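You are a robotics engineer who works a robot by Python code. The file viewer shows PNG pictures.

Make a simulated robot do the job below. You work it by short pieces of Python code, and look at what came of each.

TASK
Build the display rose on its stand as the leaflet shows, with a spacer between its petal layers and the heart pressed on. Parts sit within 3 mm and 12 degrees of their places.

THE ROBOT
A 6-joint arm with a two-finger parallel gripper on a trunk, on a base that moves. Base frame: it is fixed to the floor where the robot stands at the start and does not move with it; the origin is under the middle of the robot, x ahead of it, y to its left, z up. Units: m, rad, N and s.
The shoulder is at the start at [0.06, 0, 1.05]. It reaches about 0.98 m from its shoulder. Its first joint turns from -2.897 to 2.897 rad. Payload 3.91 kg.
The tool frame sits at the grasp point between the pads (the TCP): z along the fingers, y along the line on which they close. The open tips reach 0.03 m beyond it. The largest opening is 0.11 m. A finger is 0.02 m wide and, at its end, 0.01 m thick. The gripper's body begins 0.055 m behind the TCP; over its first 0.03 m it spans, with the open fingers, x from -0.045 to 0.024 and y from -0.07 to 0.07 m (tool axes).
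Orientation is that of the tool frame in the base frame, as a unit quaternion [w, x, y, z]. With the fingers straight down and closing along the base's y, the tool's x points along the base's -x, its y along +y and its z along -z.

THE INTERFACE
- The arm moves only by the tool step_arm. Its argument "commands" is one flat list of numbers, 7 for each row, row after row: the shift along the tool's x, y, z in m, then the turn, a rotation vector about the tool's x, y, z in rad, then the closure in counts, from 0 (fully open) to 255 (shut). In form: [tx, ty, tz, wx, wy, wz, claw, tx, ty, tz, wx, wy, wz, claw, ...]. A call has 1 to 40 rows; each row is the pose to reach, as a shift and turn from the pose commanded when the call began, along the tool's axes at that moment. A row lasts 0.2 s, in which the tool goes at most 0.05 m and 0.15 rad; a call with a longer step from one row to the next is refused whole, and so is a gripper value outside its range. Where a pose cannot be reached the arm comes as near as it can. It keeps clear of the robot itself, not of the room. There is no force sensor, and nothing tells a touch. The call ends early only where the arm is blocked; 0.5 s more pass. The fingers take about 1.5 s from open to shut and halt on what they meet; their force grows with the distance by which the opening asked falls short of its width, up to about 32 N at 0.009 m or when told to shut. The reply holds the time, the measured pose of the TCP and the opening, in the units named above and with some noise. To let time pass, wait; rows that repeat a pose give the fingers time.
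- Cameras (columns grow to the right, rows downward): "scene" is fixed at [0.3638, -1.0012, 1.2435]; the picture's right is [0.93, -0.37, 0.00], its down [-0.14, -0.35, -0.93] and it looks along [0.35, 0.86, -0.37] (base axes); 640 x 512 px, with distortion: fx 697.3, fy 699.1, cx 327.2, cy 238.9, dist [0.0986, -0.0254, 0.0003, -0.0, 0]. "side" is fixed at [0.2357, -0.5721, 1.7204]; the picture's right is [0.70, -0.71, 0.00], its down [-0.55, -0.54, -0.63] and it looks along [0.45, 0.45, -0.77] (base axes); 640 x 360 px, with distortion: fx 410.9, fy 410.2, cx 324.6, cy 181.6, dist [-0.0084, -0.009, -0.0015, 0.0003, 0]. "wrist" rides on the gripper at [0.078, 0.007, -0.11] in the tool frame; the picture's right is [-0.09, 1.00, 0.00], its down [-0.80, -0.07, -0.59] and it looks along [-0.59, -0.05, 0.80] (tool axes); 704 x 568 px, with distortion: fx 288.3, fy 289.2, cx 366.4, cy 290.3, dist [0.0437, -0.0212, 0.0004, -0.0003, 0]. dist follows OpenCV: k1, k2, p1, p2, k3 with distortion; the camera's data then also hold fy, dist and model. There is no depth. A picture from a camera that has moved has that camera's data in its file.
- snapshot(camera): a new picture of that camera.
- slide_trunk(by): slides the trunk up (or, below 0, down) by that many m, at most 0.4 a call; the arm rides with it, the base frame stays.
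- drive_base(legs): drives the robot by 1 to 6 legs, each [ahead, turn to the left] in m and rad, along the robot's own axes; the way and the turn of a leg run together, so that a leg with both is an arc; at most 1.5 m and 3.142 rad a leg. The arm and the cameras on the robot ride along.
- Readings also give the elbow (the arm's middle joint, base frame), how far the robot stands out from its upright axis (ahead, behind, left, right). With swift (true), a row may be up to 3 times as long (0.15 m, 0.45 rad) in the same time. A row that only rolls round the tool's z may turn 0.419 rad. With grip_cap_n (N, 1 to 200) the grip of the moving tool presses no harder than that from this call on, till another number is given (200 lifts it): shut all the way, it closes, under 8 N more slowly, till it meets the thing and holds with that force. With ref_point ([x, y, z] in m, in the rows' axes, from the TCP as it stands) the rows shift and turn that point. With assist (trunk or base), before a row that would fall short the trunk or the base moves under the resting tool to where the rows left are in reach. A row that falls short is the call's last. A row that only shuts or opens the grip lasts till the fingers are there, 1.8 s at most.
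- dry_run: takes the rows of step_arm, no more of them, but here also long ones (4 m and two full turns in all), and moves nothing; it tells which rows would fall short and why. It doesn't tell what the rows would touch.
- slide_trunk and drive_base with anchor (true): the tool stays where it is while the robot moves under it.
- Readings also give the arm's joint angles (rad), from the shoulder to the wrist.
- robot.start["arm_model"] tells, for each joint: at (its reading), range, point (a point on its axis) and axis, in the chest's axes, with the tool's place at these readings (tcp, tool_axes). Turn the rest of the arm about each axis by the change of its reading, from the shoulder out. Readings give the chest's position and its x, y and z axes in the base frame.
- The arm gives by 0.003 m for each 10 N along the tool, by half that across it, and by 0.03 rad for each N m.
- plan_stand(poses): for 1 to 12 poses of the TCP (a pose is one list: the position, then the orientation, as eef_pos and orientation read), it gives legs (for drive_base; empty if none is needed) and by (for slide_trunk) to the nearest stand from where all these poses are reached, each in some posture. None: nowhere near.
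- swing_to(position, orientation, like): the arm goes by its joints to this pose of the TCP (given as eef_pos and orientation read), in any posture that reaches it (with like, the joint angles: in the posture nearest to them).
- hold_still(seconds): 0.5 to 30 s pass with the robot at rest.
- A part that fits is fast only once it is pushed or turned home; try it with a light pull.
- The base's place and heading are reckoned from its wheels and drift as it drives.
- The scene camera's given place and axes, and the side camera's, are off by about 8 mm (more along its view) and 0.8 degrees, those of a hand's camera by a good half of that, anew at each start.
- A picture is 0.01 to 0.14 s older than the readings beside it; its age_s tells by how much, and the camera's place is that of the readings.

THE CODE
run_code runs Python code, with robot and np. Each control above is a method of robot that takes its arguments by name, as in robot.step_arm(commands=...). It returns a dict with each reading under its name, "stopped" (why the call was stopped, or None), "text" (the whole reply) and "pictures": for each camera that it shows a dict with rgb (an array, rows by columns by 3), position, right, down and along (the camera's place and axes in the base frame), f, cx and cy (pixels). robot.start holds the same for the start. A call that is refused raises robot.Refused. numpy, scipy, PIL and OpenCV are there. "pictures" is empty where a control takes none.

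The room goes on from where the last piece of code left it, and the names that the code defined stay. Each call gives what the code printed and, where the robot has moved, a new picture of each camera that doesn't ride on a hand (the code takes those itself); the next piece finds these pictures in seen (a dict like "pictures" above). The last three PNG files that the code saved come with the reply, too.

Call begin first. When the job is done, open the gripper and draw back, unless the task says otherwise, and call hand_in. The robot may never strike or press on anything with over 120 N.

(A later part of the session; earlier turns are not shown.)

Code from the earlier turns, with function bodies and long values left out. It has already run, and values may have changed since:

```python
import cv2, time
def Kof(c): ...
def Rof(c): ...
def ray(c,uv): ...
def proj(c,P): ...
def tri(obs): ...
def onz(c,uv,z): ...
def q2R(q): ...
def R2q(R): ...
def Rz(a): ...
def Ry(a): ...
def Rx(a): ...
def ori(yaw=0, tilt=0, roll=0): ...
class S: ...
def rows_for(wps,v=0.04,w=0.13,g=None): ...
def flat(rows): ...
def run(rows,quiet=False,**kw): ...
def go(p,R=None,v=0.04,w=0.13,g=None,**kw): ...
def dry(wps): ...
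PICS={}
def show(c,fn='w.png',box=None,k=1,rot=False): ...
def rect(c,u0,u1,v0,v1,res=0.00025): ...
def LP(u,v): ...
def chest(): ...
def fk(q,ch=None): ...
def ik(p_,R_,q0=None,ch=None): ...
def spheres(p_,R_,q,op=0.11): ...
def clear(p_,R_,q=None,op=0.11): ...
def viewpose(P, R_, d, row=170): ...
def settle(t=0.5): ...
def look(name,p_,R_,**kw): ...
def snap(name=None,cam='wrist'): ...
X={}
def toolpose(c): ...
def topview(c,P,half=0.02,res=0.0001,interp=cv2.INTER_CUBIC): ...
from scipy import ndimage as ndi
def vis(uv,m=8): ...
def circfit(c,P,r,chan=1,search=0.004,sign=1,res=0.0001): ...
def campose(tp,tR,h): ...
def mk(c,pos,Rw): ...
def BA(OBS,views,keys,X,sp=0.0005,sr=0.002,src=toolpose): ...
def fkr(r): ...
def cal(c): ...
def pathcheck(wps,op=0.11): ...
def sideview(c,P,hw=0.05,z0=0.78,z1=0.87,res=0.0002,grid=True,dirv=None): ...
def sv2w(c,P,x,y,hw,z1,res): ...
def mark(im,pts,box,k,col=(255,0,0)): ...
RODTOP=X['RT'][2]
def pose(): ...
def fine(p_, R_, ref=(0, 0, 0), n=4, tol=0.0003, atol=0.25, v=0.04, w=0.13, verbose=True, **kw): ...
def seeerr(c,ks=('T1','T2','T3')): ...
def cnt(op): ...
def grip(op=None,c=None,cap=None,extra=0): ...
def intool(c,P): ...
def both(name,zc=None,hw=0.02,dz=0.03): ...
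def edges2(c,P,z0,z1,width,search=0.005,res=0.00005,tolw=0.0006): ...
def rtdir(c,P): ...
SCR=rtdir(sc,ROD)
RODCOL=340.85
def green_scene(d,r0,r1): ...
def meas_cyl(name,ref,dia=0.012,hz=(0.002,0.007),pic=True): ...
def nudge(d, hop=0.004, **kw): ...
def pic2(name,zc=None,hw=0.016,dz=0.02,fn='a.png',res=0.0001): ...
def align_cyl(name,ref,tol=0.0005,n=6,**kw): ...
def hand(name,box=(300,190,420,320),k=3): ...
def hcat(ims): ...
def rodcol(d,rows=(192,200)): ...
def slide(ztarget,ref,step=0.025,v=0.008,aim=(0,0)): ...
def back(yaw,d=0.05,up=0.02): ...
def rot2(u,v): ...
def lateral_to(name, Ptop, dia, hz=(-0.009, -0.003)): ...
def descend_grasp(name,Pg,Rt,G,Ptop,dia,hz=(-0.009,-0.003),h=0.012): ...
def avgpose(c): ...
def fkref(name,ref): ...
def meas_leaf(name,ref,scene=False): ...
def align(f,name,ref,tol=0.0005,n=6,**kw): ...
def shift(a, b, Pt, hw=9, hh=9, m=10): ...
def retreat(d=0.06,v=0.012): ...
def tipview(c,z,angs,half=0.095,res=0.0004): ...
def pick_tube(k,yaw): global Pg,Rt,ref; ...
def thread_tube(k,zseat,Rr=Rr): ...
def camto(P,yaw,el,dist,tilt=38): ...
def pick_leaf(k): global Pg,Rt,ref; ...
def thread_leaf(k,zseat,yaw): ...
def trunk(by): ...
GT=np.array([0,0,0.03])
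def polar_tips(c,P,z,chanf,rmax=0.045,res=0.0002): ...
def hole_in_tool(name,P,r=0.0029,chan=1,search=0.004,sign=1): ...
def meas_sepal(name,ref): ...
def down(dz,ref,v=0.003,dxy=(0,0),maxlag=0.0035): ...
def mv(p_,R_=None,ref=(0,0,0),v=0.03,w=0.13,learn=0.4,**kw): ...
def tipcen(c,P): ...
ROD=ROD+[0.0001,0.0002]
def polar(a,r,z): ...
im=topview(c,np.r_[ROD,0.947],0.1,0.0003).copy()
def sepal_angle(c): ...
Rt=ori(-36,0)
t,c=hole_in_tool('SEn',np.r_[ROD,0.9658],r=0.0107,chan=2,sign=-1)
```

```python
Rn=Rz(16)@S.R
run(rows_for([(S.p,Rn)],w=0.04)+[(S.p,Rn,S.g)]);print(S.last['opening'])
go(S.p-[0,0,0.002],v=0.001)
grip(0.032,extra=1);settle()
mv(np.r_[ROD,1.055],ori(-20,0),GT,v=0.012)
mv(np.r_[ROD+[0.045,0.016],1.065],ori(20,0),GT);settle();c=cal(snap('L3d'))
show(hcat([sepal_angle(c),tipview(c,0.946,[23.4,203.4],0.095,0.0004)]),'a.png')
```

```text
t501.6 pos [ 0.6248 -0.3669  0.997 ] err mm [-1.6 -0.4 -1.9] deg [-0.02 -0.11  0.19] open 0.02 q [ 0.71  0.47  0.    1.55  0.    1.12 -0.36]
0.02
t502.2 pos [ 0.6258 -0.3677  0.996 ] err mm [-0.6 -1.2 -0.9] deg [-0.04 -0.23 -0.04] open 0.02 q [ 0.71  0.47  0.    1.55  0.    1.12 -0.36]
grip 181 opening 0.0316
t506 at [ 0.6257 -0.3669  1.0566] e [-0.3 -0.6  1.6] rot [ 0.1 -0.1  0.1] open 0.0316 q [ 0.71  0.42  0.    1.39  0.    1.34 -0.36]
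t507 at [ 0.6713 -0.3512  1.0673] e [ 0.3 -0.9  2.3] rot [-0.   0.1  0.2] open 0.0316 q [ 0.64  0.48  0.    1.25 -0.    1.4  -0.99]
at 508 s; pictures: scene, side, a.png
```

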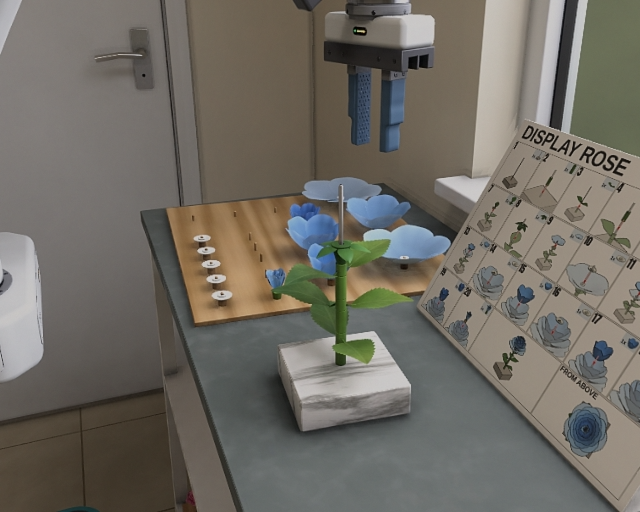

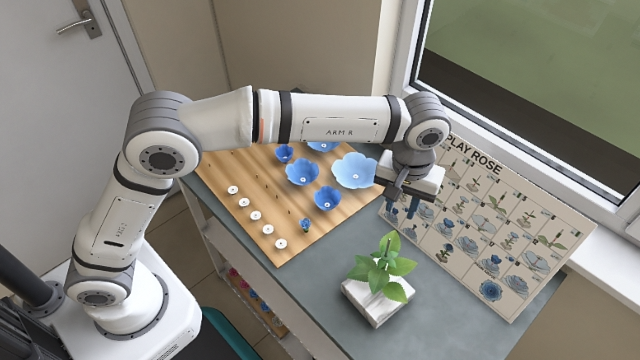

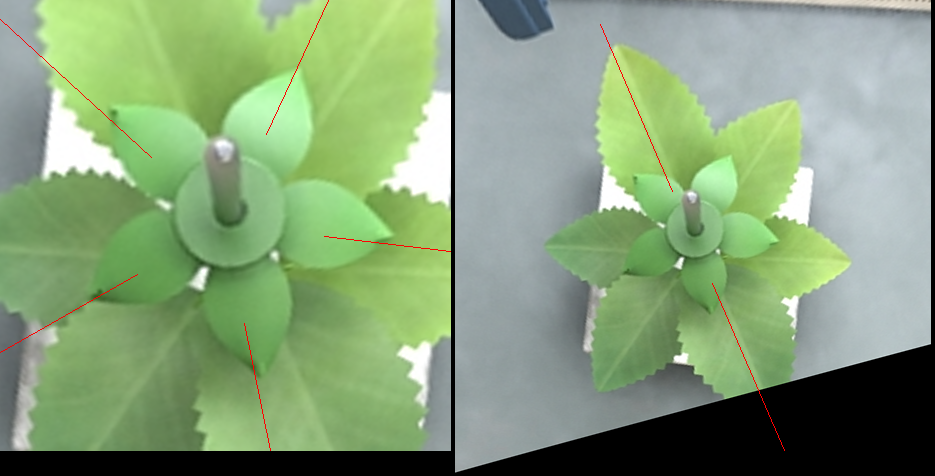

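```python
for k in ['P1','P2','P3','P4','P5','P6']:
    X[k][2]=0.8065
X['P1'][:2]=[0.8748,0.2312];X['P2'][:2]=[0.8505,-0.0925];X['P3'][:2]=[0.8748,0.0627]
def elev(c,P): d=c['position']-P;return np.degrees(np.arctan2(d[2],np.hypot(*d[:2]))),np.linalg.norm(d)
for k in ['P1','P2','P3','P4','P5','P6']:
    L=[]
    for n,c_ in PICS.items():
        if c_['rgb'].shape[0]!=568 or not c_.get('r') or 'joint angles' not in c_['r']: continue
        c=cal(n)
        if (X[k]-c['position'])@c['along']>0.05 and vis(proj(c,X[k]),15):
            e,d=elev(c,X[k])
            if e<17 and d<0.42: L.append('%s(%.0f,%.2f)'%(n,e,d))
    print(k,L)
show(np.vstack([sideview(cal('C2'),X['P1'],0.085,0.785,0.84,0.00015),sideview(cal('C3'),X['P1'],0.085,0.785,0.84,0.00015),sideview(cal('se_side'),X['P2'],0.085,0.785,0.85,0.00015)]),'a.png')
```

```text
P1 ['C2(14,0.26)', 'C3(16,0.26)', 'T2b(6,0.42)', 'T2c(6,0.42)', 'T3a(12,0.39)', 'T3b(7,0.39)', 'T3c(6,0.39)', 'F3b(12,0.19)', 'F3c(12,0.19)']
P2 ['t1a(14,0.34)', 't1b(8,0.33)', 't1c(8,0.33)', 'T2a(14,0.33)']
P3 ['C3(10,0.41)', 't1a(12,0.38)', 't1b(7,0.37)', 't1c(7,0.37)', 'F2a(12,0.39)', 'F2b(6,0.38)', 'F2c(6,0.38)', 'T3a(14,0.34)']
P4 ['t1b(11,0.22)', 't1c(11,0.22)', 'F2a(12,0.39)', 'F2b(6,0.39)', 'F2c(6,0.39)', 'T3b(13,0.19)', 'T3c(13,0.19)', 'F3a(12,0.38)', 'F3b(6,0.38)', 'F3c(6,0.38)', 'se_side(9,0.33)']
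P5 ['C0(17,0.39)', 't1b(12,0.20)', 't1c(12,0.20)', 'se_side(12,0.26)']
P6 ['C2(11,0.33)', 'C3(12,0.35)', 't1a(16,0.29)', 't1b(9,0.28)', 't1c(9,0.28)', 'f1a(14,0.34)', 'T2b(10,0.25)', 'T2c(10,0.25)', 'F3a(16,0.29)', 'F3b(8,0.28)', 'F3c(8,0.28)', 'se_side(8,0.41)']
at 508 s; pictures: a.png
```

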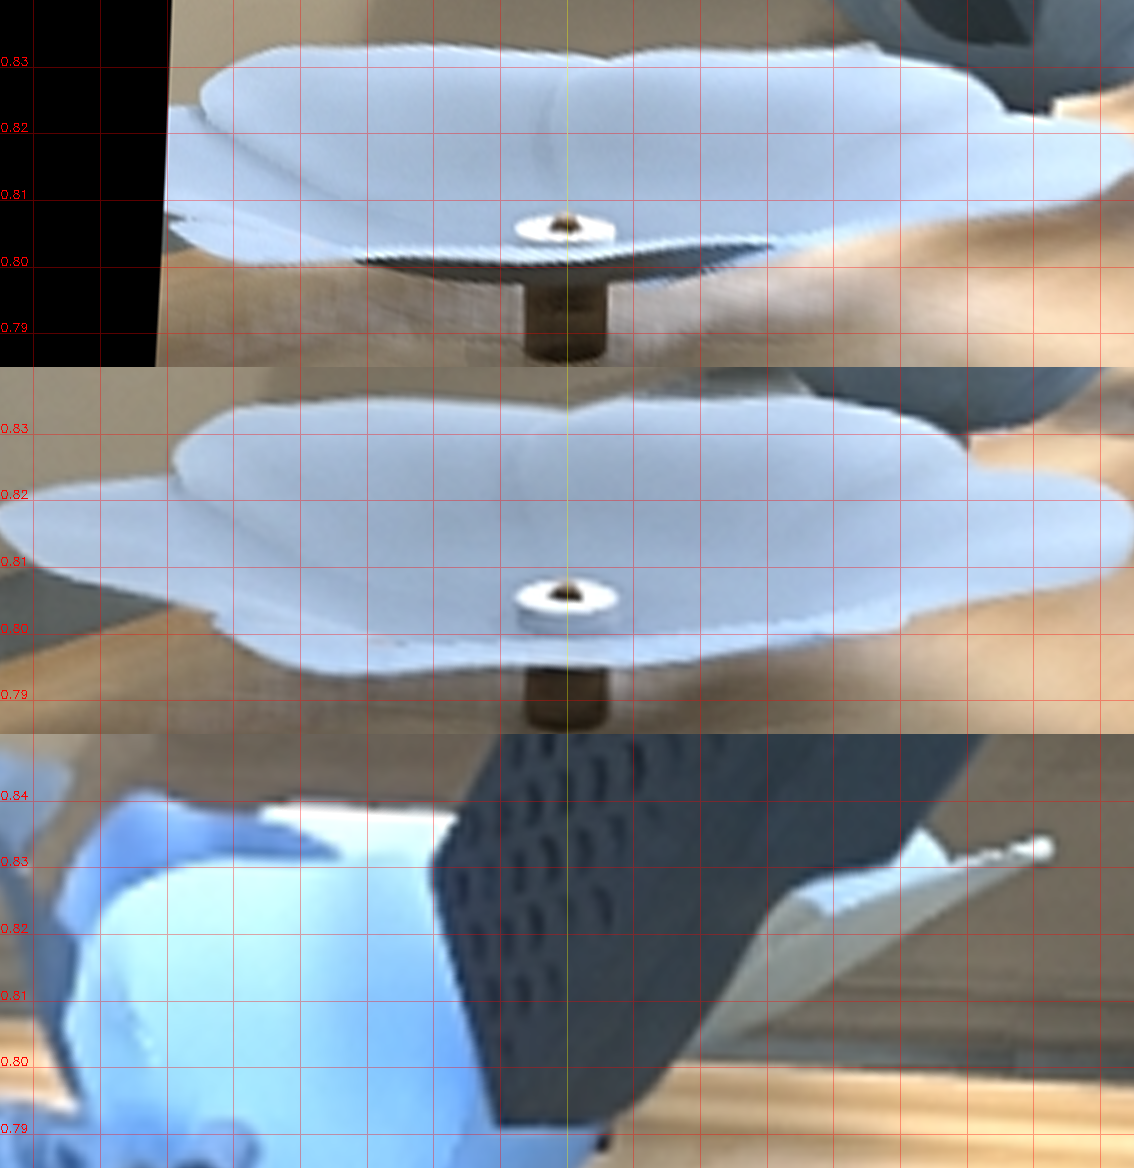

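```python
def sv(n,k,hw,res=0.0002): return sideview(cal(n),X[k],hw,0.79,0.85,res)
def vcat(ims):
    w=max(i.shape[1] for i in ims);return np.vstack([np.pad(i,((0,4),(0,w-i.shape[1]),(0,0))) for i in ims])
show(vcat([hcat([sv('t1b','P2',0.078),sv('t1a','P3',0.064)]),hcat([sv('F2c','P3',0.064),sv('T3c','P4',0.055)]),hcat([sv('t1c','P4',0.055),sv('t1c','P5',0.043),sv('T2c','P6',0.033)]),hcat([sv('F3b','P1',0.09),sv('t1c','P6',0.033)])]),'a.png')
```

```text
at 508 s; pictures: a.png
```

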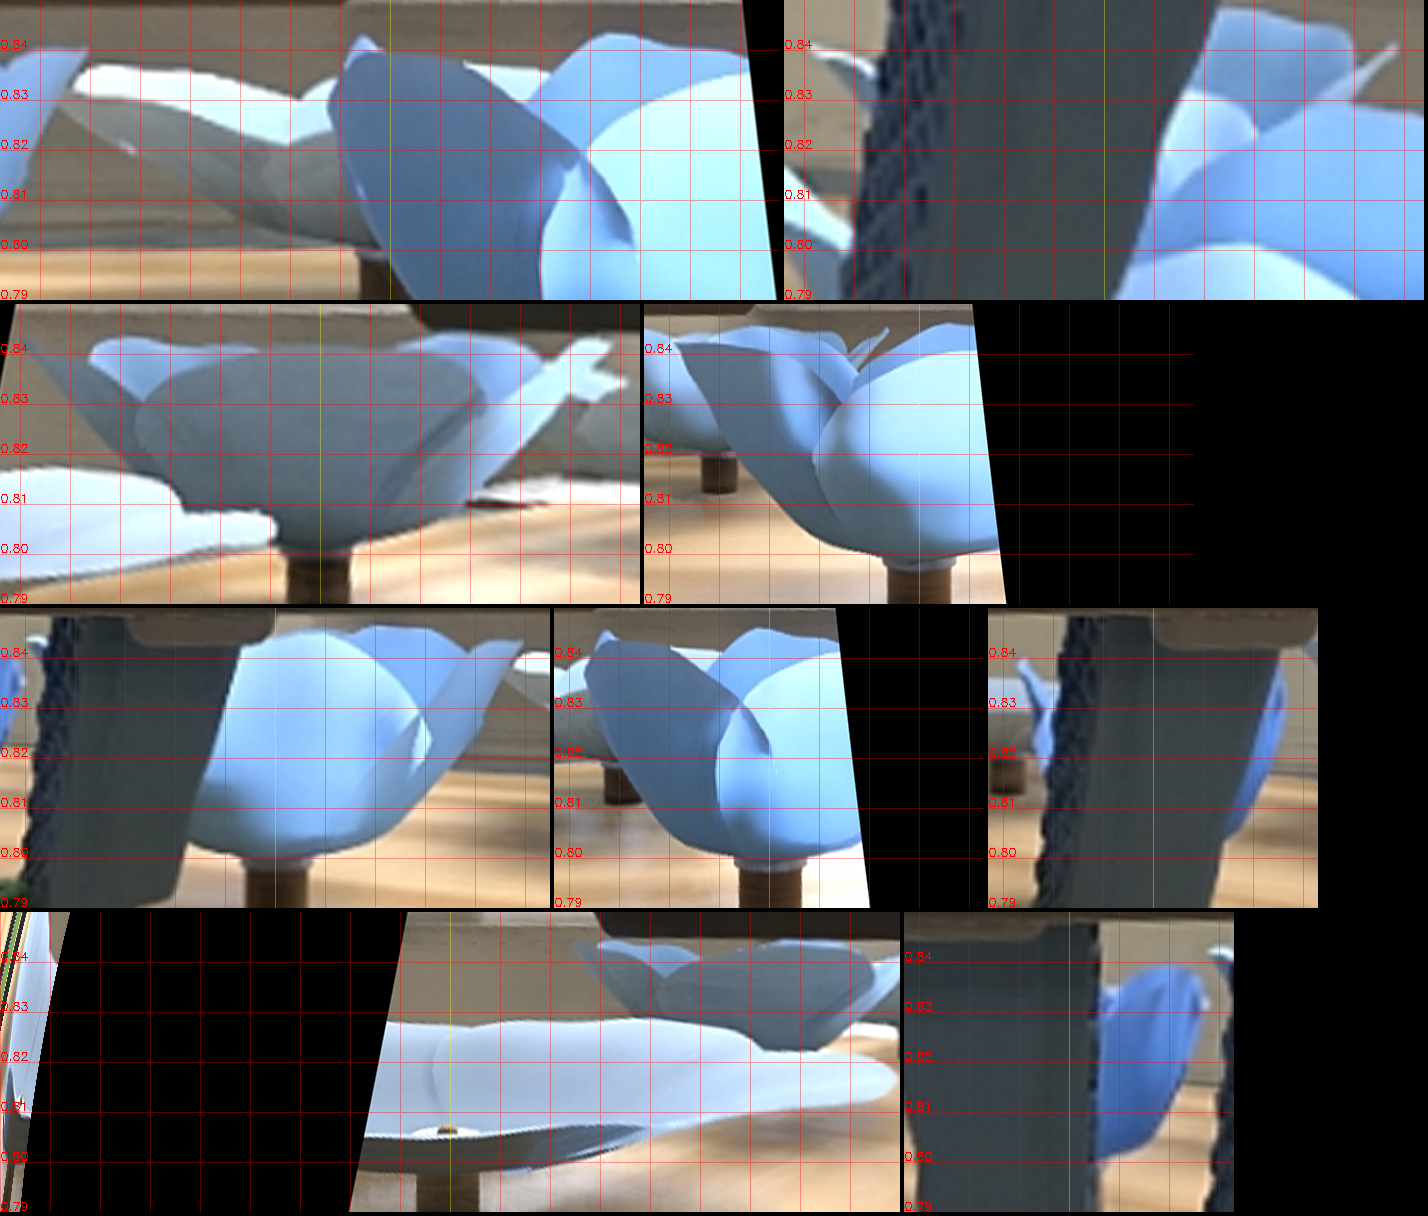

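```python
grip(0.11,cap=15)
mv((0.70,-0.15,1.07),ori(10,0),GT,v=0.04)
mv((0.875,0.235,0.93),ori(10,0),GT,v=0.04);settle();c=cal(snap('P1top'))
def outline(c,P,zr,half,res=0.0003,thr=8):
    im=topview(c,np.r_[P[:2],zr],half,res);f=im.astype(int)
    m=(f[...,2]-f[...,0]>thr)|(f.min(2)>245)&(f[...,2]>=f[...,0])
    m=ndi.binary_opening(ndi.binary_fill_holes(m),iterations=2);lab,n=ndi.label(m);n0=im.shape[0]//2;m=lab==lab[n0,n0]
    yy,xx=np.nonzero(m);cy,cx=yy.mean(),xx.mean();th=np.radians(np.arange(0,360,0.5));rr=np.arange(0,n0*1.1,0.5)
    V=ndi.map_coordinates(m.astype(float),[cy-np.outer(np.cos(th),rr),cx-np.outer(np.sin(th),rr)],order=1)
    r=(V>0.5).sum(1)*0.5*res
    hp=r-ndi.gaussian_filter1d(r,12,mode='wrap');fold=hp.reshape(5,-1).mean(0);a0=fold.argmin()*0.5
    no=[]
    for k in range(5):
        idx=(np.arange(-24,25)+int(a0*2)+144*k)%720;j=idx[hp[idx].argmin()];no.append((j*0.5,r[j]))
    ph=np.degrees(np.angle((r*np.exp(5j*th)).sum()))/5%72
    im=im.copy()
    for a,r_ in no: cv2.circle(im,(int(cx-np.sin(np.radians(a))*r_/res),int(cy-np.cos(np.radians(a))*r_/res)),4,(255,0,0),1)
    print('notch mod72',[round(a%72,1) for a,_ in no],'r',[round(r_*1e3) for _,r_ in no],'lobe phase %.1f'%ph,'rmax %.1f'%(r.max()*1e3),'centre off',np.round([(n0-cy)*res*1e3,(n0-cx)*res*1e3],1))
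    return im
print(circfit(c,X['P1'],0.0075,chan=0,sign=-1))
show(outline(c,X['P1'],0.817,0.095),'a.png')
```

```text
grip 0 opening 0.1101
t511 at [ 0.7001 -0.1485  1.0705] e [0.1 1.5 0.5] rot [ 0.1 -0.   0.1] open 0.1101 q [ 0.29  0.31  0.    1.51  0.    1.32 -0.46]
t514 at [0.8719 0.2344 0.9314] e [-3.1 -0.6  1.4] rot [0.2 0.  0.1] open 0.1101 q [-0.33  0.94  0.    0.81  0.    1.39  0.16]
(array([0.8752, 0.2301, 0.8065]), 78.30593872070312)
notch mod72 [np.float64(15.5), np.float64(17.0), np.float64(12.0), np.float64(5.0), np.float64(17.5)] r [66, 74, 76, 71, 69] lobe phase 45.7 rmax 102.3 centre off [ 7.  -4.6]
at 515 s; pictures: scene, side, a.png
```

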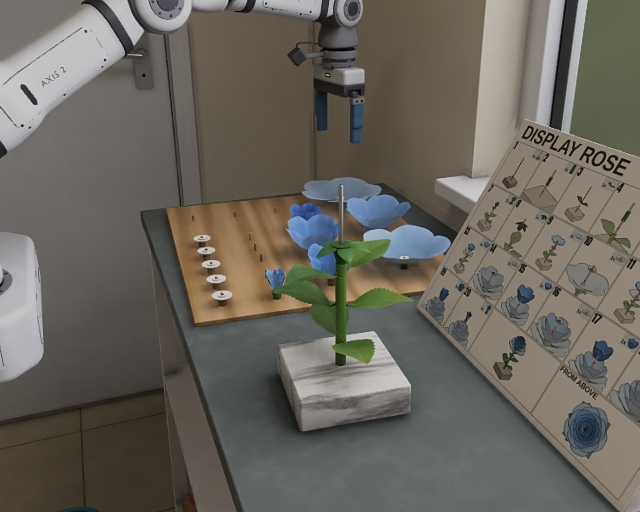

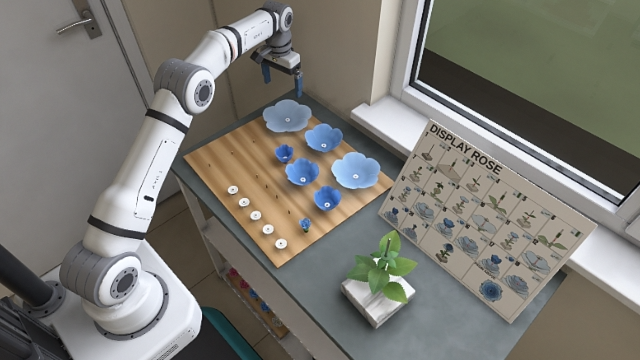

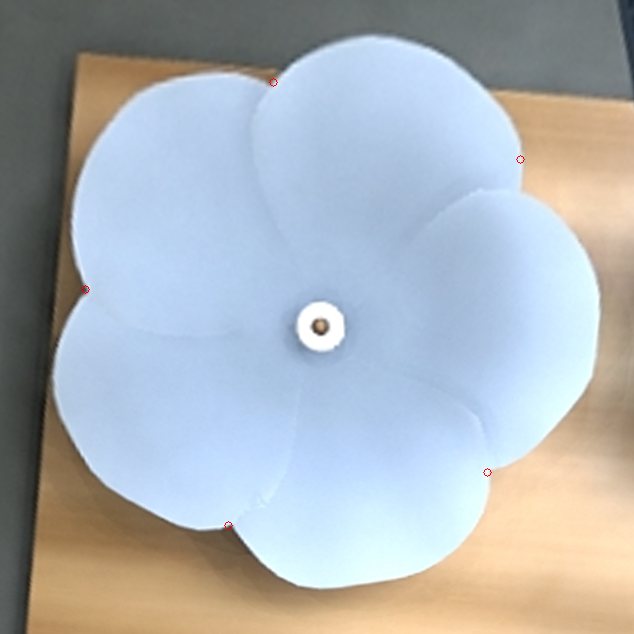

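```python
X['P1']=np.array([0.8750,0.2307,0.8058])
def hub_approach(k,yaw,op=0.021,ztip=0.8018,h=0.05):
    global Rt
    Rt=ori(yaw,0);P=X[k]
    mv(np.r_[P[:2],ztip+h+0.02],Rt,GT,v=0.02);grip(op)
    mv(np.r_[P[:2],ztip+0.025],Rt,GT,v=0.012);mv(np.r_[P[:2],ztip+0.0085],Rt,GT,v=0.006);settle()
    for i in range(5):
        t,c=hole_in_tool(k+'a',P,r=0.0075,chan=0,sign=-1)
        if abs(t[1])<0.0005 and abs(t[0])<0.0012: break
        assert abs(t[:2]).max()<0.004
        nudge(c['tR'][:,:2]@t[:2]*0.8)
    return t,c
t,c=hub_approach('P1',-20.5)
down(pose()[0][2]-0.03-0.8035,GT,v=0.002);settle();t,c=hole_in_tool('P1b',X['P1'],r=0.0075,chan=0,sign=-1)
show(hcat([hand('P1a',(320,215,400,295),5),hand('P1b',(320,215,400,295),5)]),'a.png')
```

```text
t516 at [0.8751 0.2303 0.8715] e [ 0.1 -0.4 -0.3] rot [0.1 0.2 0. ] open 0.1101 q [-0.33  0.98  0.    0.89  0.    1.27  0.68]
grip 206 opening 0.0209
t523 at [0.8757 0.2293 0.825 ] e [ 0.7 -1.4 -1.8] rot [-0.1  0.1 -0. ] open 0.0209 q [-0.33  1.02  0.    0.94 -0.    1.18  0.69]
t524 at [0.8746 0.232  0.811 ] e [-0.4  1.3  0.7] rot [-0.1 -0.   0.1] open 0.0209 q [-0.33  1.04  0.    0.95 -0.    1.16  0.69]
seen off [-0.4  0.   0. ] in tool [-0.8 -0.8 35.3] score 32
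seen off [0.3 0.5 0. ] in tool [ 1.3  0.1 34.9] score 35
seen off [0.  0.8 0. ] in tool [ 0.2 -0.4 34.2] score 35
t528 ref-rod [ 247.9  598.2 -227.9] z 0.8054 fk-cmd [-1.6  0.2  0. ] [ 0.  -0.   0.1] open 0.0209
seen off [0.4 0.5 0. ] in tool [-1.1 -0.5 30.2] score 43
at 529 s; pictures: scene, side, a.png
```

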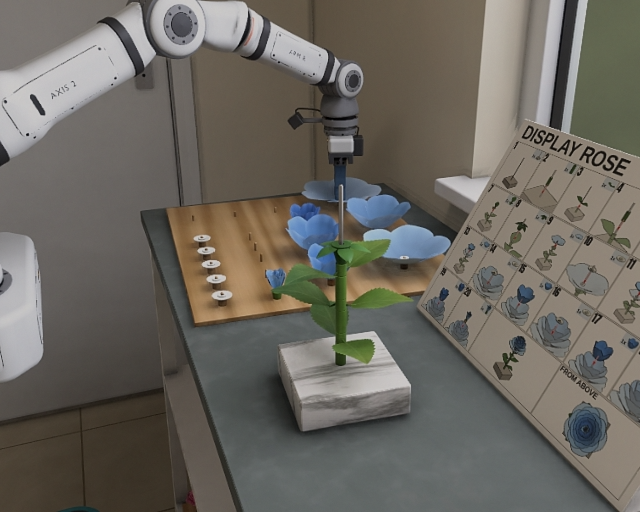

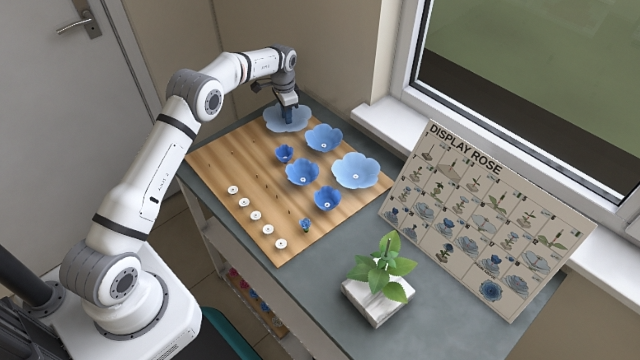

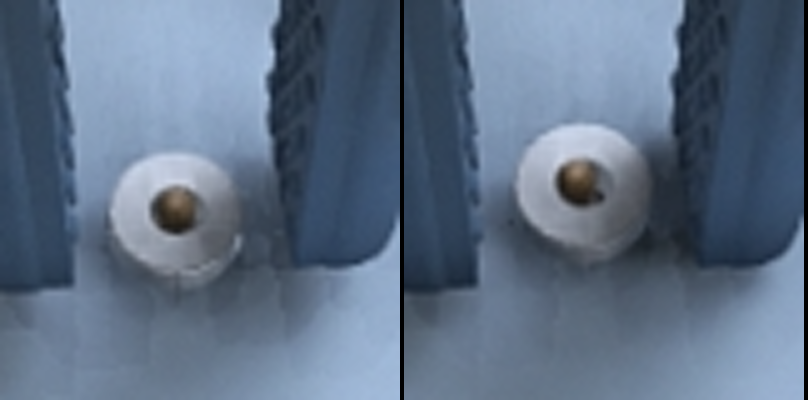

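```python
def hubpx(name,Pt=np.array([0,0,0.029])):
    c=cal(snap(name));P=c['tp']+c['tR']@Pt;Q,sco=circfit(c,P,0.007,chan=0,sign=-1,res=0.00005,search=0.005);return intool(c,Q),c
def touch(k,n=4,step=0.0012):
    for i in range(n):
        run([(S.p-[0,0,step],S.R,S.g)]*2,quiet=True);settle();t,c=hubpx(k+'t%d'%i)
        print('cmd tip %.4f fk tip %.4f eef %.4f'%(S.p[2]-0.03,c['tp'][2]-0.03,S.last['eef_pos'][2]-0.03),'hub in tool',(t*1000).round(2),'fk xy',((c['tp'][:2]-X[k][:2])*1000).round(1))
print(hubpx('x')[0]*1000,S.p[2]-0.03)
touch('P1',3)
show(hcat([hand('P1t%d'%i,(320,215,400,295),4) for i in range(3)]),'a.png')
```

```text
[-0.7313 -0.101  29.0014] 0.8054146216640706
cmd tip 0.8042 fk tip 0.8048 eef 0.8047 hub in tool [-0.73 -0.1  29.  ] fk xy [-1.1 -0.6]
cmd tip 0.8030 fk tip 0.8053 eef 0.8046 hub in tool [-0.78 -0.08 29.  ] fk xy [-0.5 -0.3]
cmd tip 0.8018 fk tip 0.8055 eef 0.8045 hub in tool [-0.84 -0.11 29.  ] fk xy [-0.6 -0.7]
at 532 s; pictures: scene, side, a.png
```

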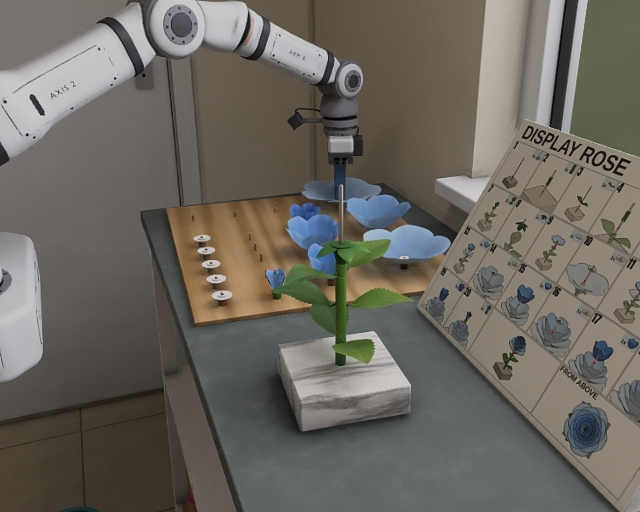

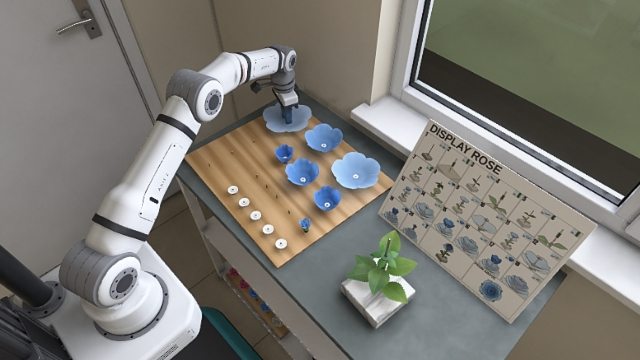

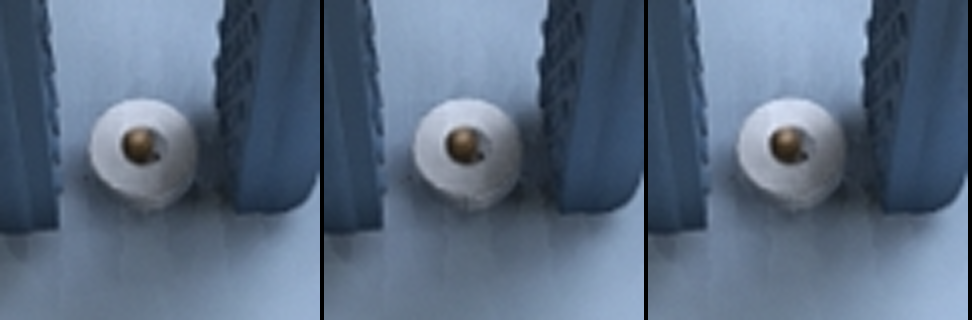

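```python
go(S.p+[0,0,0.004],v=0.002,quiet=True)
grip(0.016,extra=1);settle();print(hubpx('x')[0]*1000)
touch('P1',3,0.001)
grip(0.012,extra=2,cap=8);settle();t,c=hubpx('P1c');print(t*1000,S.last['opening'],c['tp'][2]-0.03)
go(S.p+[0,0,0.007],v=0.0015);settle();t,c=hubpx('P1d');print(t*1000,S.last['opening'],c['tp'][2]-0.03)
show(hcat([hand(n,(320,215,400,295),4) for n in['P1t2','P1c','P1d']]),'a.png')
```

```text
grip 218 opening 0.0159
[-0.924  -0.1903 28.9979]
cmd tip 0.8048 fk tip 0.8049 eef 0.8047 hub in tool [-0.97 -0.17 29.  ] fk xy [-0.3 -1.1]
cmd tip 0.8038 fk tip 0.8051 eef 0.8046 hub in tool [-0.97 -0.17 29.  ] fk xy [-0.3  0.1]
cmd tip 0.8028 fk tip 0.8052 eef 0.8045 hub in tool [-1.02 -0.16 29.  ] fk xy [-0.2 -1.1]
grip 227 opening 0.0134
[-1.3057  0.2186 29.0036] 0.0134 0.8042335025897056
t539.6 pos [0.8741 0.2312 0.8382] err mm [-1.4 -0.4 -1.6] deg [0.   0.   0.11] open 0.0134 q [-0.33  1.04  0.    0.96 -0.    1.15  0.69]
[-0.8436  0.3136 29.0016] 0.0134 0.8088612126213128
at 540 s; pictures: scene, side, a.png
```

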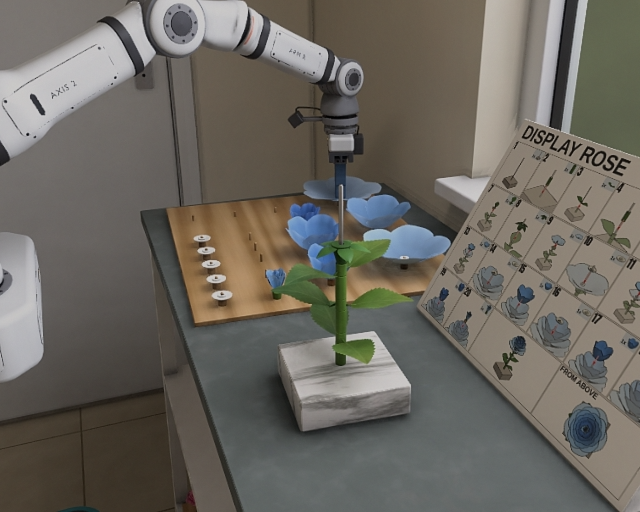

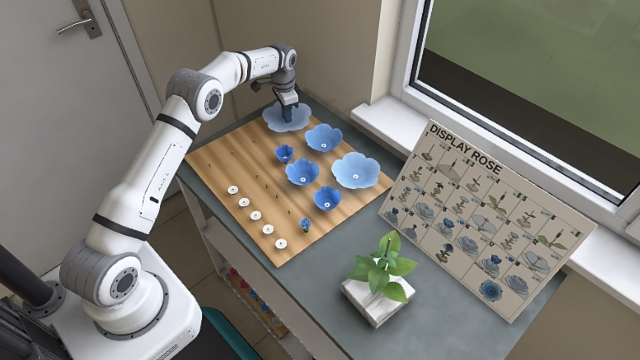

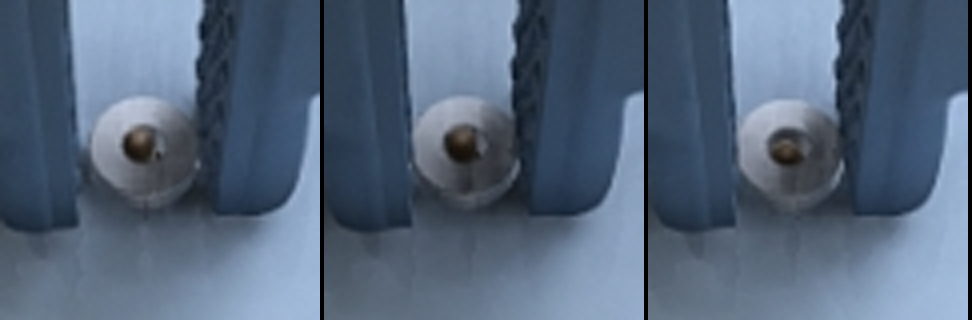

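```python
settle(3);print(hubpx('x')[0]*1000,S.last['opening'])
p0=S.p.copy()
run([(p0+[0,0,dz],S.R,S.g) for dz in(0.006,0.012,0.002,0.012,0.002,0.012,0.002,0.002)]);settle();print(hubpx('P1e')[0]*1000,S.last['opening'])
settle(3);print(hubpx('x')[0]*1000,S.last['opening'])
c=cal('P1e');show(hcat([topview(cal('P1b'),np.r_[X['P1'][:2],0.817],0.095,0.0004),topview(c,np.r_[X['P1'][:2],0.817+c['tp'][2]-0.03-0.8045],0.095,0.0004)]),'a.png')
```

```text
[-0.7793  0.343  29.0015] 0.0134
t545.0 pos [0.8733 0.2316 0.8407] err mm [-2.2 -0.  -1.1] deg [0.   0.   0.11] open 0.0134 q [-0.33  1.03  0.    0.96 -0.    1.15  0.69]
[-0.7967  0.2962 29.0015] 0.0134
[-0.8436  0.3136 29.0016] 0.0134
at 549 s; pictures: scene, side, a.png
```

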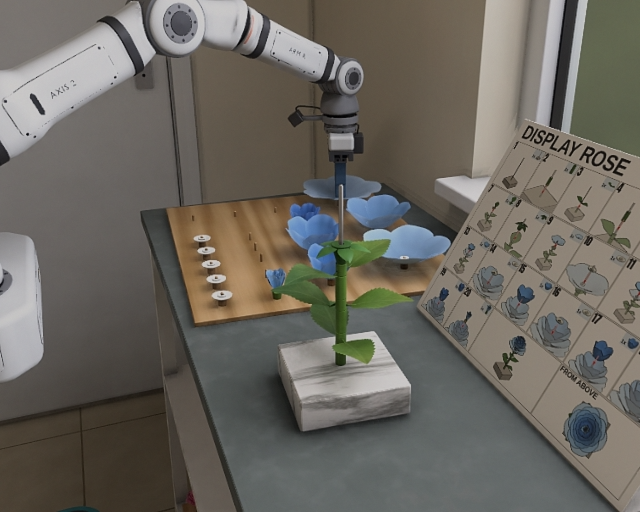

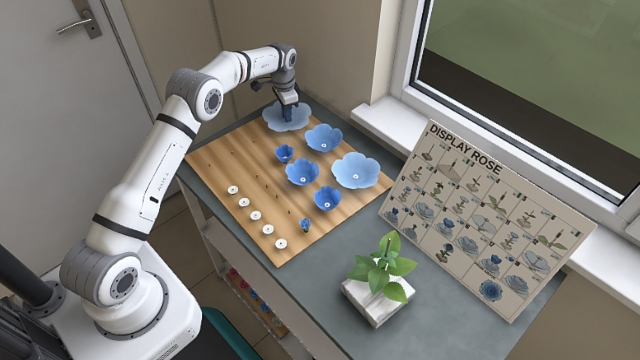

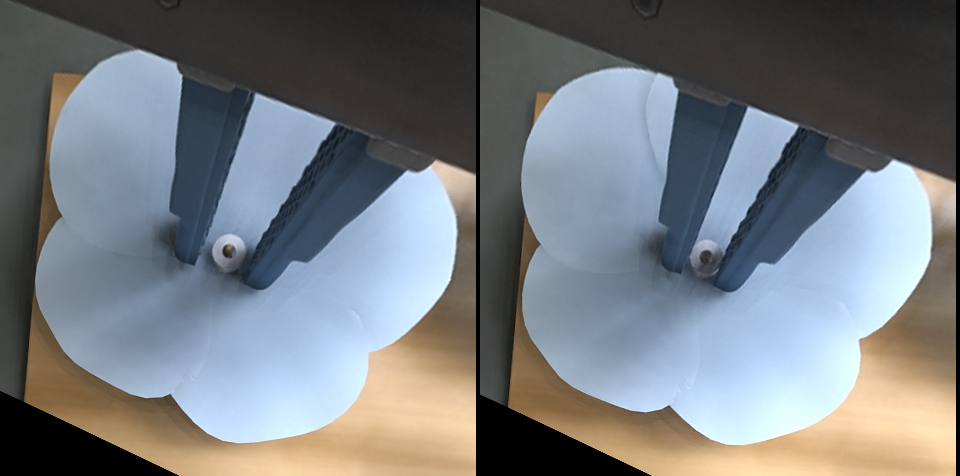

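```python
def carry(p_,R_,ref,v=0.02,w=0.08):
    op0=S.last['opening'];e=mv(p_,R_,ref,v=v,w=w)
    if abs(S.last['opening']-op0)>0.0008: raise RuntimeError('grip changed')
ref=np.array([-0.0005,0.0002,0.0295+0.0065])
carry(np.r_[X['P1'][:2],0.85],Rt,ref,v=0.008)
carry((0.78,0.18,0.95),Rt,ref)
Rp=ori(-29.5,0)
carry((0.68,-0.10,1.075),Rp,ref)
carry(np.r_[ROD,RODTOP+0.04],Rp,ref)
carry(np.r_[ROD,RODTOP+0.014],Rp,ref,v=0.008);settle()
t,c=hubpx('P1f');d=snap('P1f_s','scene');print(t*1000)
zt=c['tp'][2]-0.03
show(hcat([tipview(c,zt+0.0125,[10.2+72*k for k in range(5)],0.095,0.0004),cv2.resize(d['rgb'][130:210,251:431],None,fx=5,fy=5,interpolation=cv2.INTER_CUBIC)]),'a.png')
```

```text
t550 at [0.8741 0.2325 0.8507] e [-0.9  1.8  0.7] rot [-0.1 -0.1  0.1] open 0.0134 q [-0.33  0.99  0.    0.92 -0.    1.23  0.69]
t552 at [0.7799 0.1824 0.9499] e [-0.1  2.4 -0.1] rot [-0.1 -0.1  0.1] open 0.0134 q [-0.3   0.6   0.    1.37 -0.    1.17  0.66]
t556 at [ 0.6799 -0.1004  1.0758] e [-0.1 -0.4  0.8] rot [ 0.1 -0.2  0.3] open 0.0134 q [0.21 0.23 0.   1.59 0.   1.32 0.3 ]
t559 at [ 0.6256 -0.3652  1.0726] e [-0.4  1.1 -0.7] rot [ 0.  -0.1  0.2] open 0.0134 q [ 0.71  0.41  0.    1.34  0.    1.39 -0.2 ]
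t560 at [ 0.6253 -0.3667  1.0464] e [-0.7 -0.4 -0.9] rot [ 0.1 -0.1  0.2] open 0.0134 q [ 0.71  0.42  0.    1.39  0.    1.33 -0.2 ]
[-0.3978  0.1085 29.0009]
at 561 s; pictures: scene, side, a.png
```

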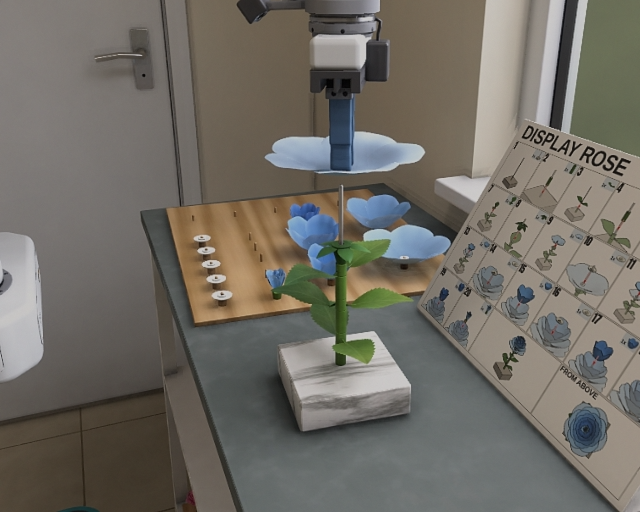

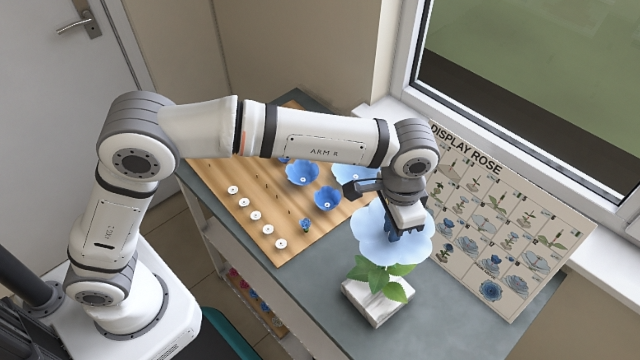

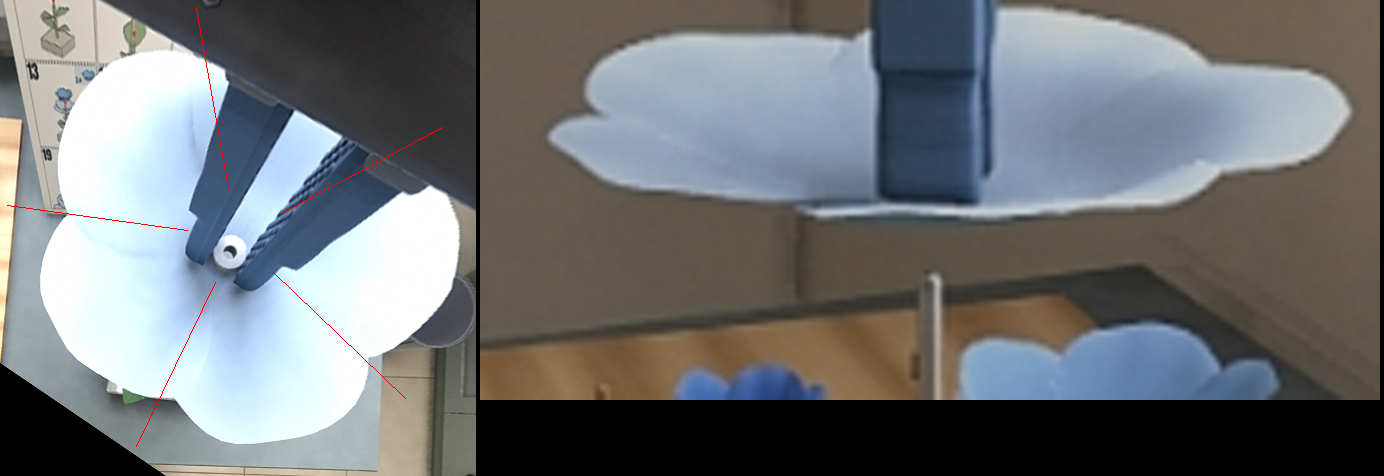

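```python
def finger_scene(name,zt_off=0.012):
    # centre of the two fingers against the rod, along the scene camera's right (mm), and the same from the readings
    c=cal(name);d=PICS[name+'_s'];zt=c['tp'][2]-0.03+zt_off;row=int(round(184.5-(zt-RODTOP)/0.00108))
    im=d['rgb'][row-2:row+3,318:366].astype(float).mean(0);g=np.gradient(im.mean(1))
    x=np.arange(0,47,0.02);gi=ndi.map_coordinates(g,[x],order=3);l=x[gi.argmin()];r=x[gi.argmax()]
    F=fkref(name,np.array([0,0,0.03-zt_off]))
    print('edges %.2f %.2f w %.1f centre %.2f mm; readings %.2f mm'%(318+l,318+r,r-l,(318+(l+r)/2-RODCOL)*1.03,(F[:2]-ROD)@SCR*1e3),((F[:2]-ROD)*1e3).round(1))
    return (318+(l+r)/2-RODCOL)*0.00103,F[:2]-ROD
finger_scene('P1f')
print(d['rgb'][188:200,335:348].mean((0,2)).round(0))
for i in range(3):
    nudge(np.zeros(3));snap('x');snap('x_s','scene');finger_scene('x')
print(hubpx('x')[0]*1000)
```

```text
edges 329.86 352.98 w 23.1 centre 0.59 mm; readings 0.14 mm [-0.4 -1.3]
[ 86.  87.  87.  82.  90.  85. 100. 170. 103.  76.  78.  77.  75.]
edges 330.08 353.14 w 23.1 centre 0.78 mm; readings 0.25 mm [-0.3 -1.3]
edges 330.28 353.66 w 23.4 centre 1.15 mm; readings 0.93 mm [ 0.2 -2. ]
edges 329.86 352.98 w 23.1 centre 0.59 mm; readings 0.18 mm [-0.2 -1.1]
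[-0.4222  0.0649 29.0005]
at 566 s; pictures: scene, side
```

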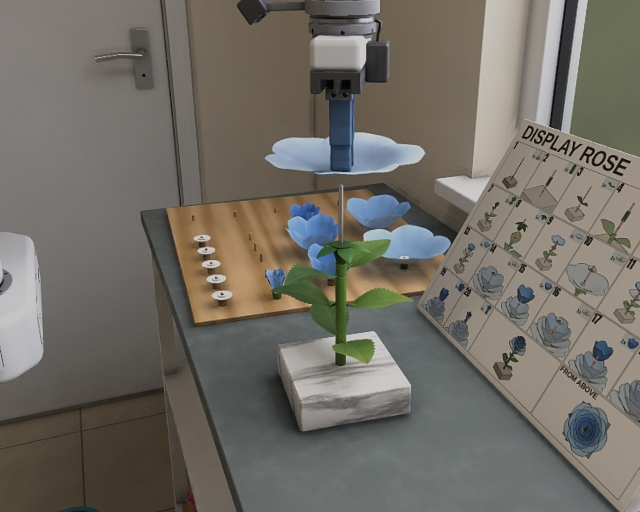

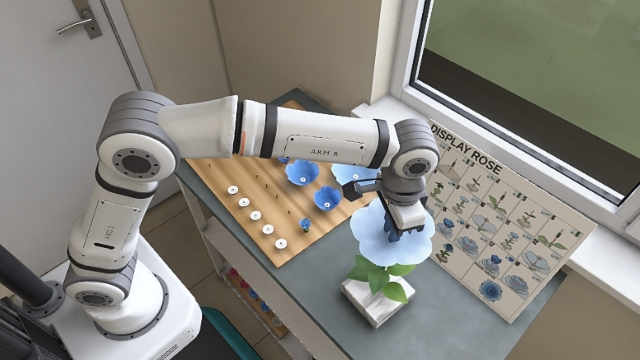

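```python
SCD=np.array([-SCR[1],SCR[0]])
def meas_vert(name,ref,bias=0.0002):
    c=cal(snap(name));snap(name+'_s','scene');fs,F=finger_scene(name)
    o=(c['tR']@np.r_[ref[:2],0])[:2]
    e=SCR*(0.7*(fs-bias)+0.3*(F@SCR))+SCD*(F@SCD)+o;print('   e',(e*1e3).round(2));return e
down(0.008,ref)
ok=align(meas_vert,'P1g',ref,tol=0.00045);print(ok)
if ok:
    P=pose()[0]+pose()[1]@ref
    down(P[2]-RODTOP+0.0025,ref,v=0.002);settle();t,c=hubpx('P1h');print(t*1000)
    show(hcat([hand(n,(320,215,400,295),4) for n in['P1g','P1h']]),'a.png')
```

```text
t567 ref-rod [ 0.8 -0.1  5.8] z 1.0391 fk-cmd [-1.1  1.2 -1.3] [-0.  -0.2  0.3] open 0.0134
edges 330.22 353.28 w 23.1 centre 0.93 mm; readings 1.21 mm [ 0.9 -0.9]
   e [ 1.17 -0.82]
edges 328.38 351.12 w 22.7 centre -1.13 mm; readings -1.20 mm [-1.5 -0.5]
   e [-1.04 -0.5 ]
edges 329.70 352.74 w 23.0 centre 0.38 mm; readings 0.14 mm [-0.2 -0.7]
   e [ 0.41 -0.82]
edges 329.28 352.10 w 22.8 centre -0.16 mm; readings -0.09 mm [-0.4 -0.6]
   e [-0.01 -0.65]
edges 329.16 352.04 w 22.9 centre -0.26 mm; readings -0.54 mm [-0.1  1.1]
   e [0.47 1.03]
edges 328.40 351.10 w 22.7 centre -1.13 mm; readings -1.02 mm [-1.   0.2]
   e [-0.68  0.23]
False
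at 577 s; pictures: scene, side
```

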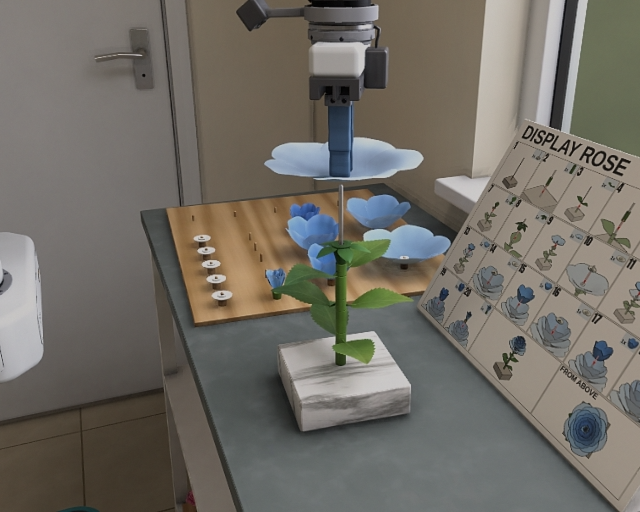

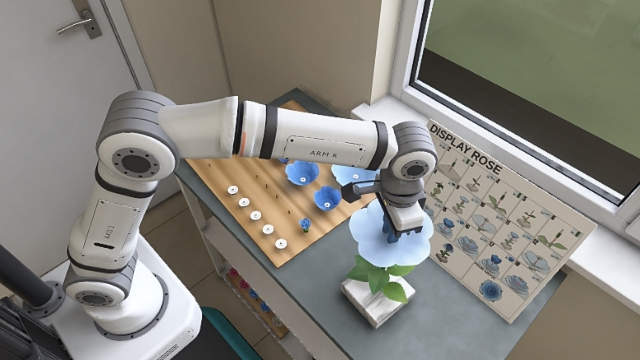

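```python
def align(f,name,ref,tol=0.0005,n=10,gain=0.45,**kw):
    for i in range(n):
        e=f(name,ref,**kw)
        if np.linalg.norm(e)<tol: return True
        if np.linalg.norm(e)>0.006: return False
        nudge(np.r_[-e*(0.8 if np.linalg.norm(e)>0.002 else gain),0])
    return False
down(0.003,ref,v=0.0015);settle()
ok=align(meas_vert,'P1g',ref,tol=0.00045);print(ok)
show(hcat([hand('P1g',(330,225,390,285),6),cv2.resize(PICS['P1g_s']['rgb'][160:205,311:371],None,fx=8,fy=8,interpolation=cv2.INTER_CUBIC)]),'a.png')
```

```text
t577 ref-rod [-0.4  0.9  2.9] z 1.0362 fk-cmd [-2.   1.  -1.2] [ 0.  -0.1  0.2] open 0.0134
edges 329.14 352.06 w 22.9 centre -0.26 mm; readings -0.70 mm [-0.6  0.4]
   e [0.09 0.25]
True
at 578 s; pictures: scene, side, a.png
```

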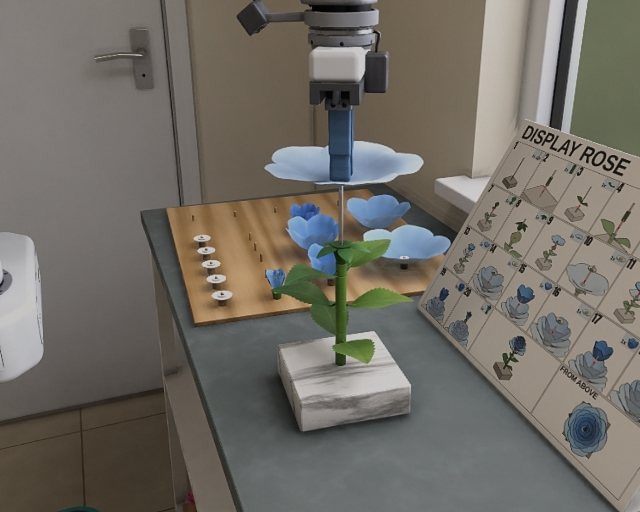

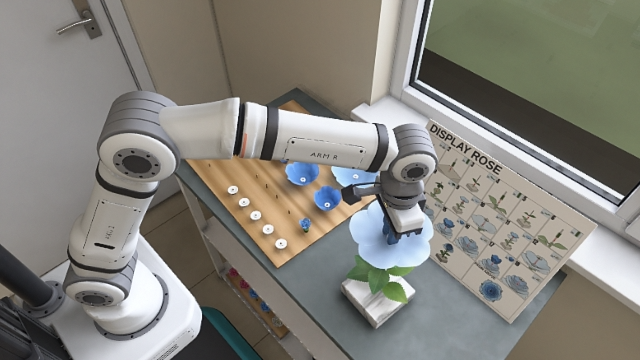

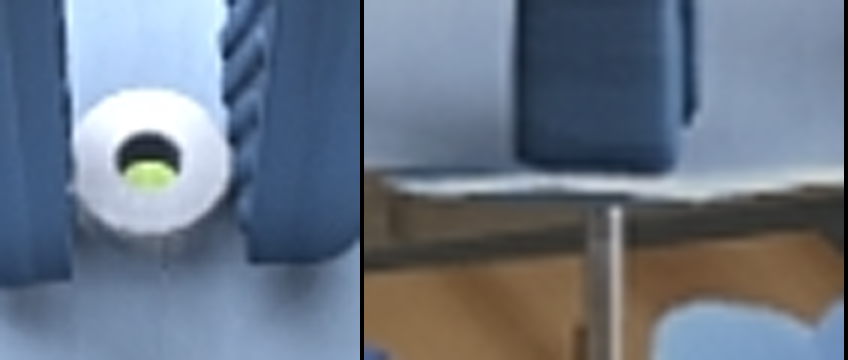

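```python
down(0.005,ref,v=0.002);settle();t,c=hubpx('P1h');print(t*1000)
down(0.004,ref,v=0.002);settle();t,c=hubpx('P1i');print(t*1000)
show(hcat([hand(n,(330,225,390,285),5) for n in['P1g','P1h','P1i']]),'a.png')
```

```text
t579 ref-rod [-0.5  1.  -1.7] z 1.0316 fk-cmd [-2.1  1.  -0.8] [ 0.1 -0.1  0.2] open 0.0134
[-0.335   0.016  29.0001]
t580 ref-rod [-0.5  0.9 -5.5] z 1.0278 fk-cmd [-2.1  1.  -0.6] [ 0.  -0.1  0.3] open 0.0134
[ 0.7433  0.1004 29.0003]
at 581 s; pictures: scene, side, a.png
```

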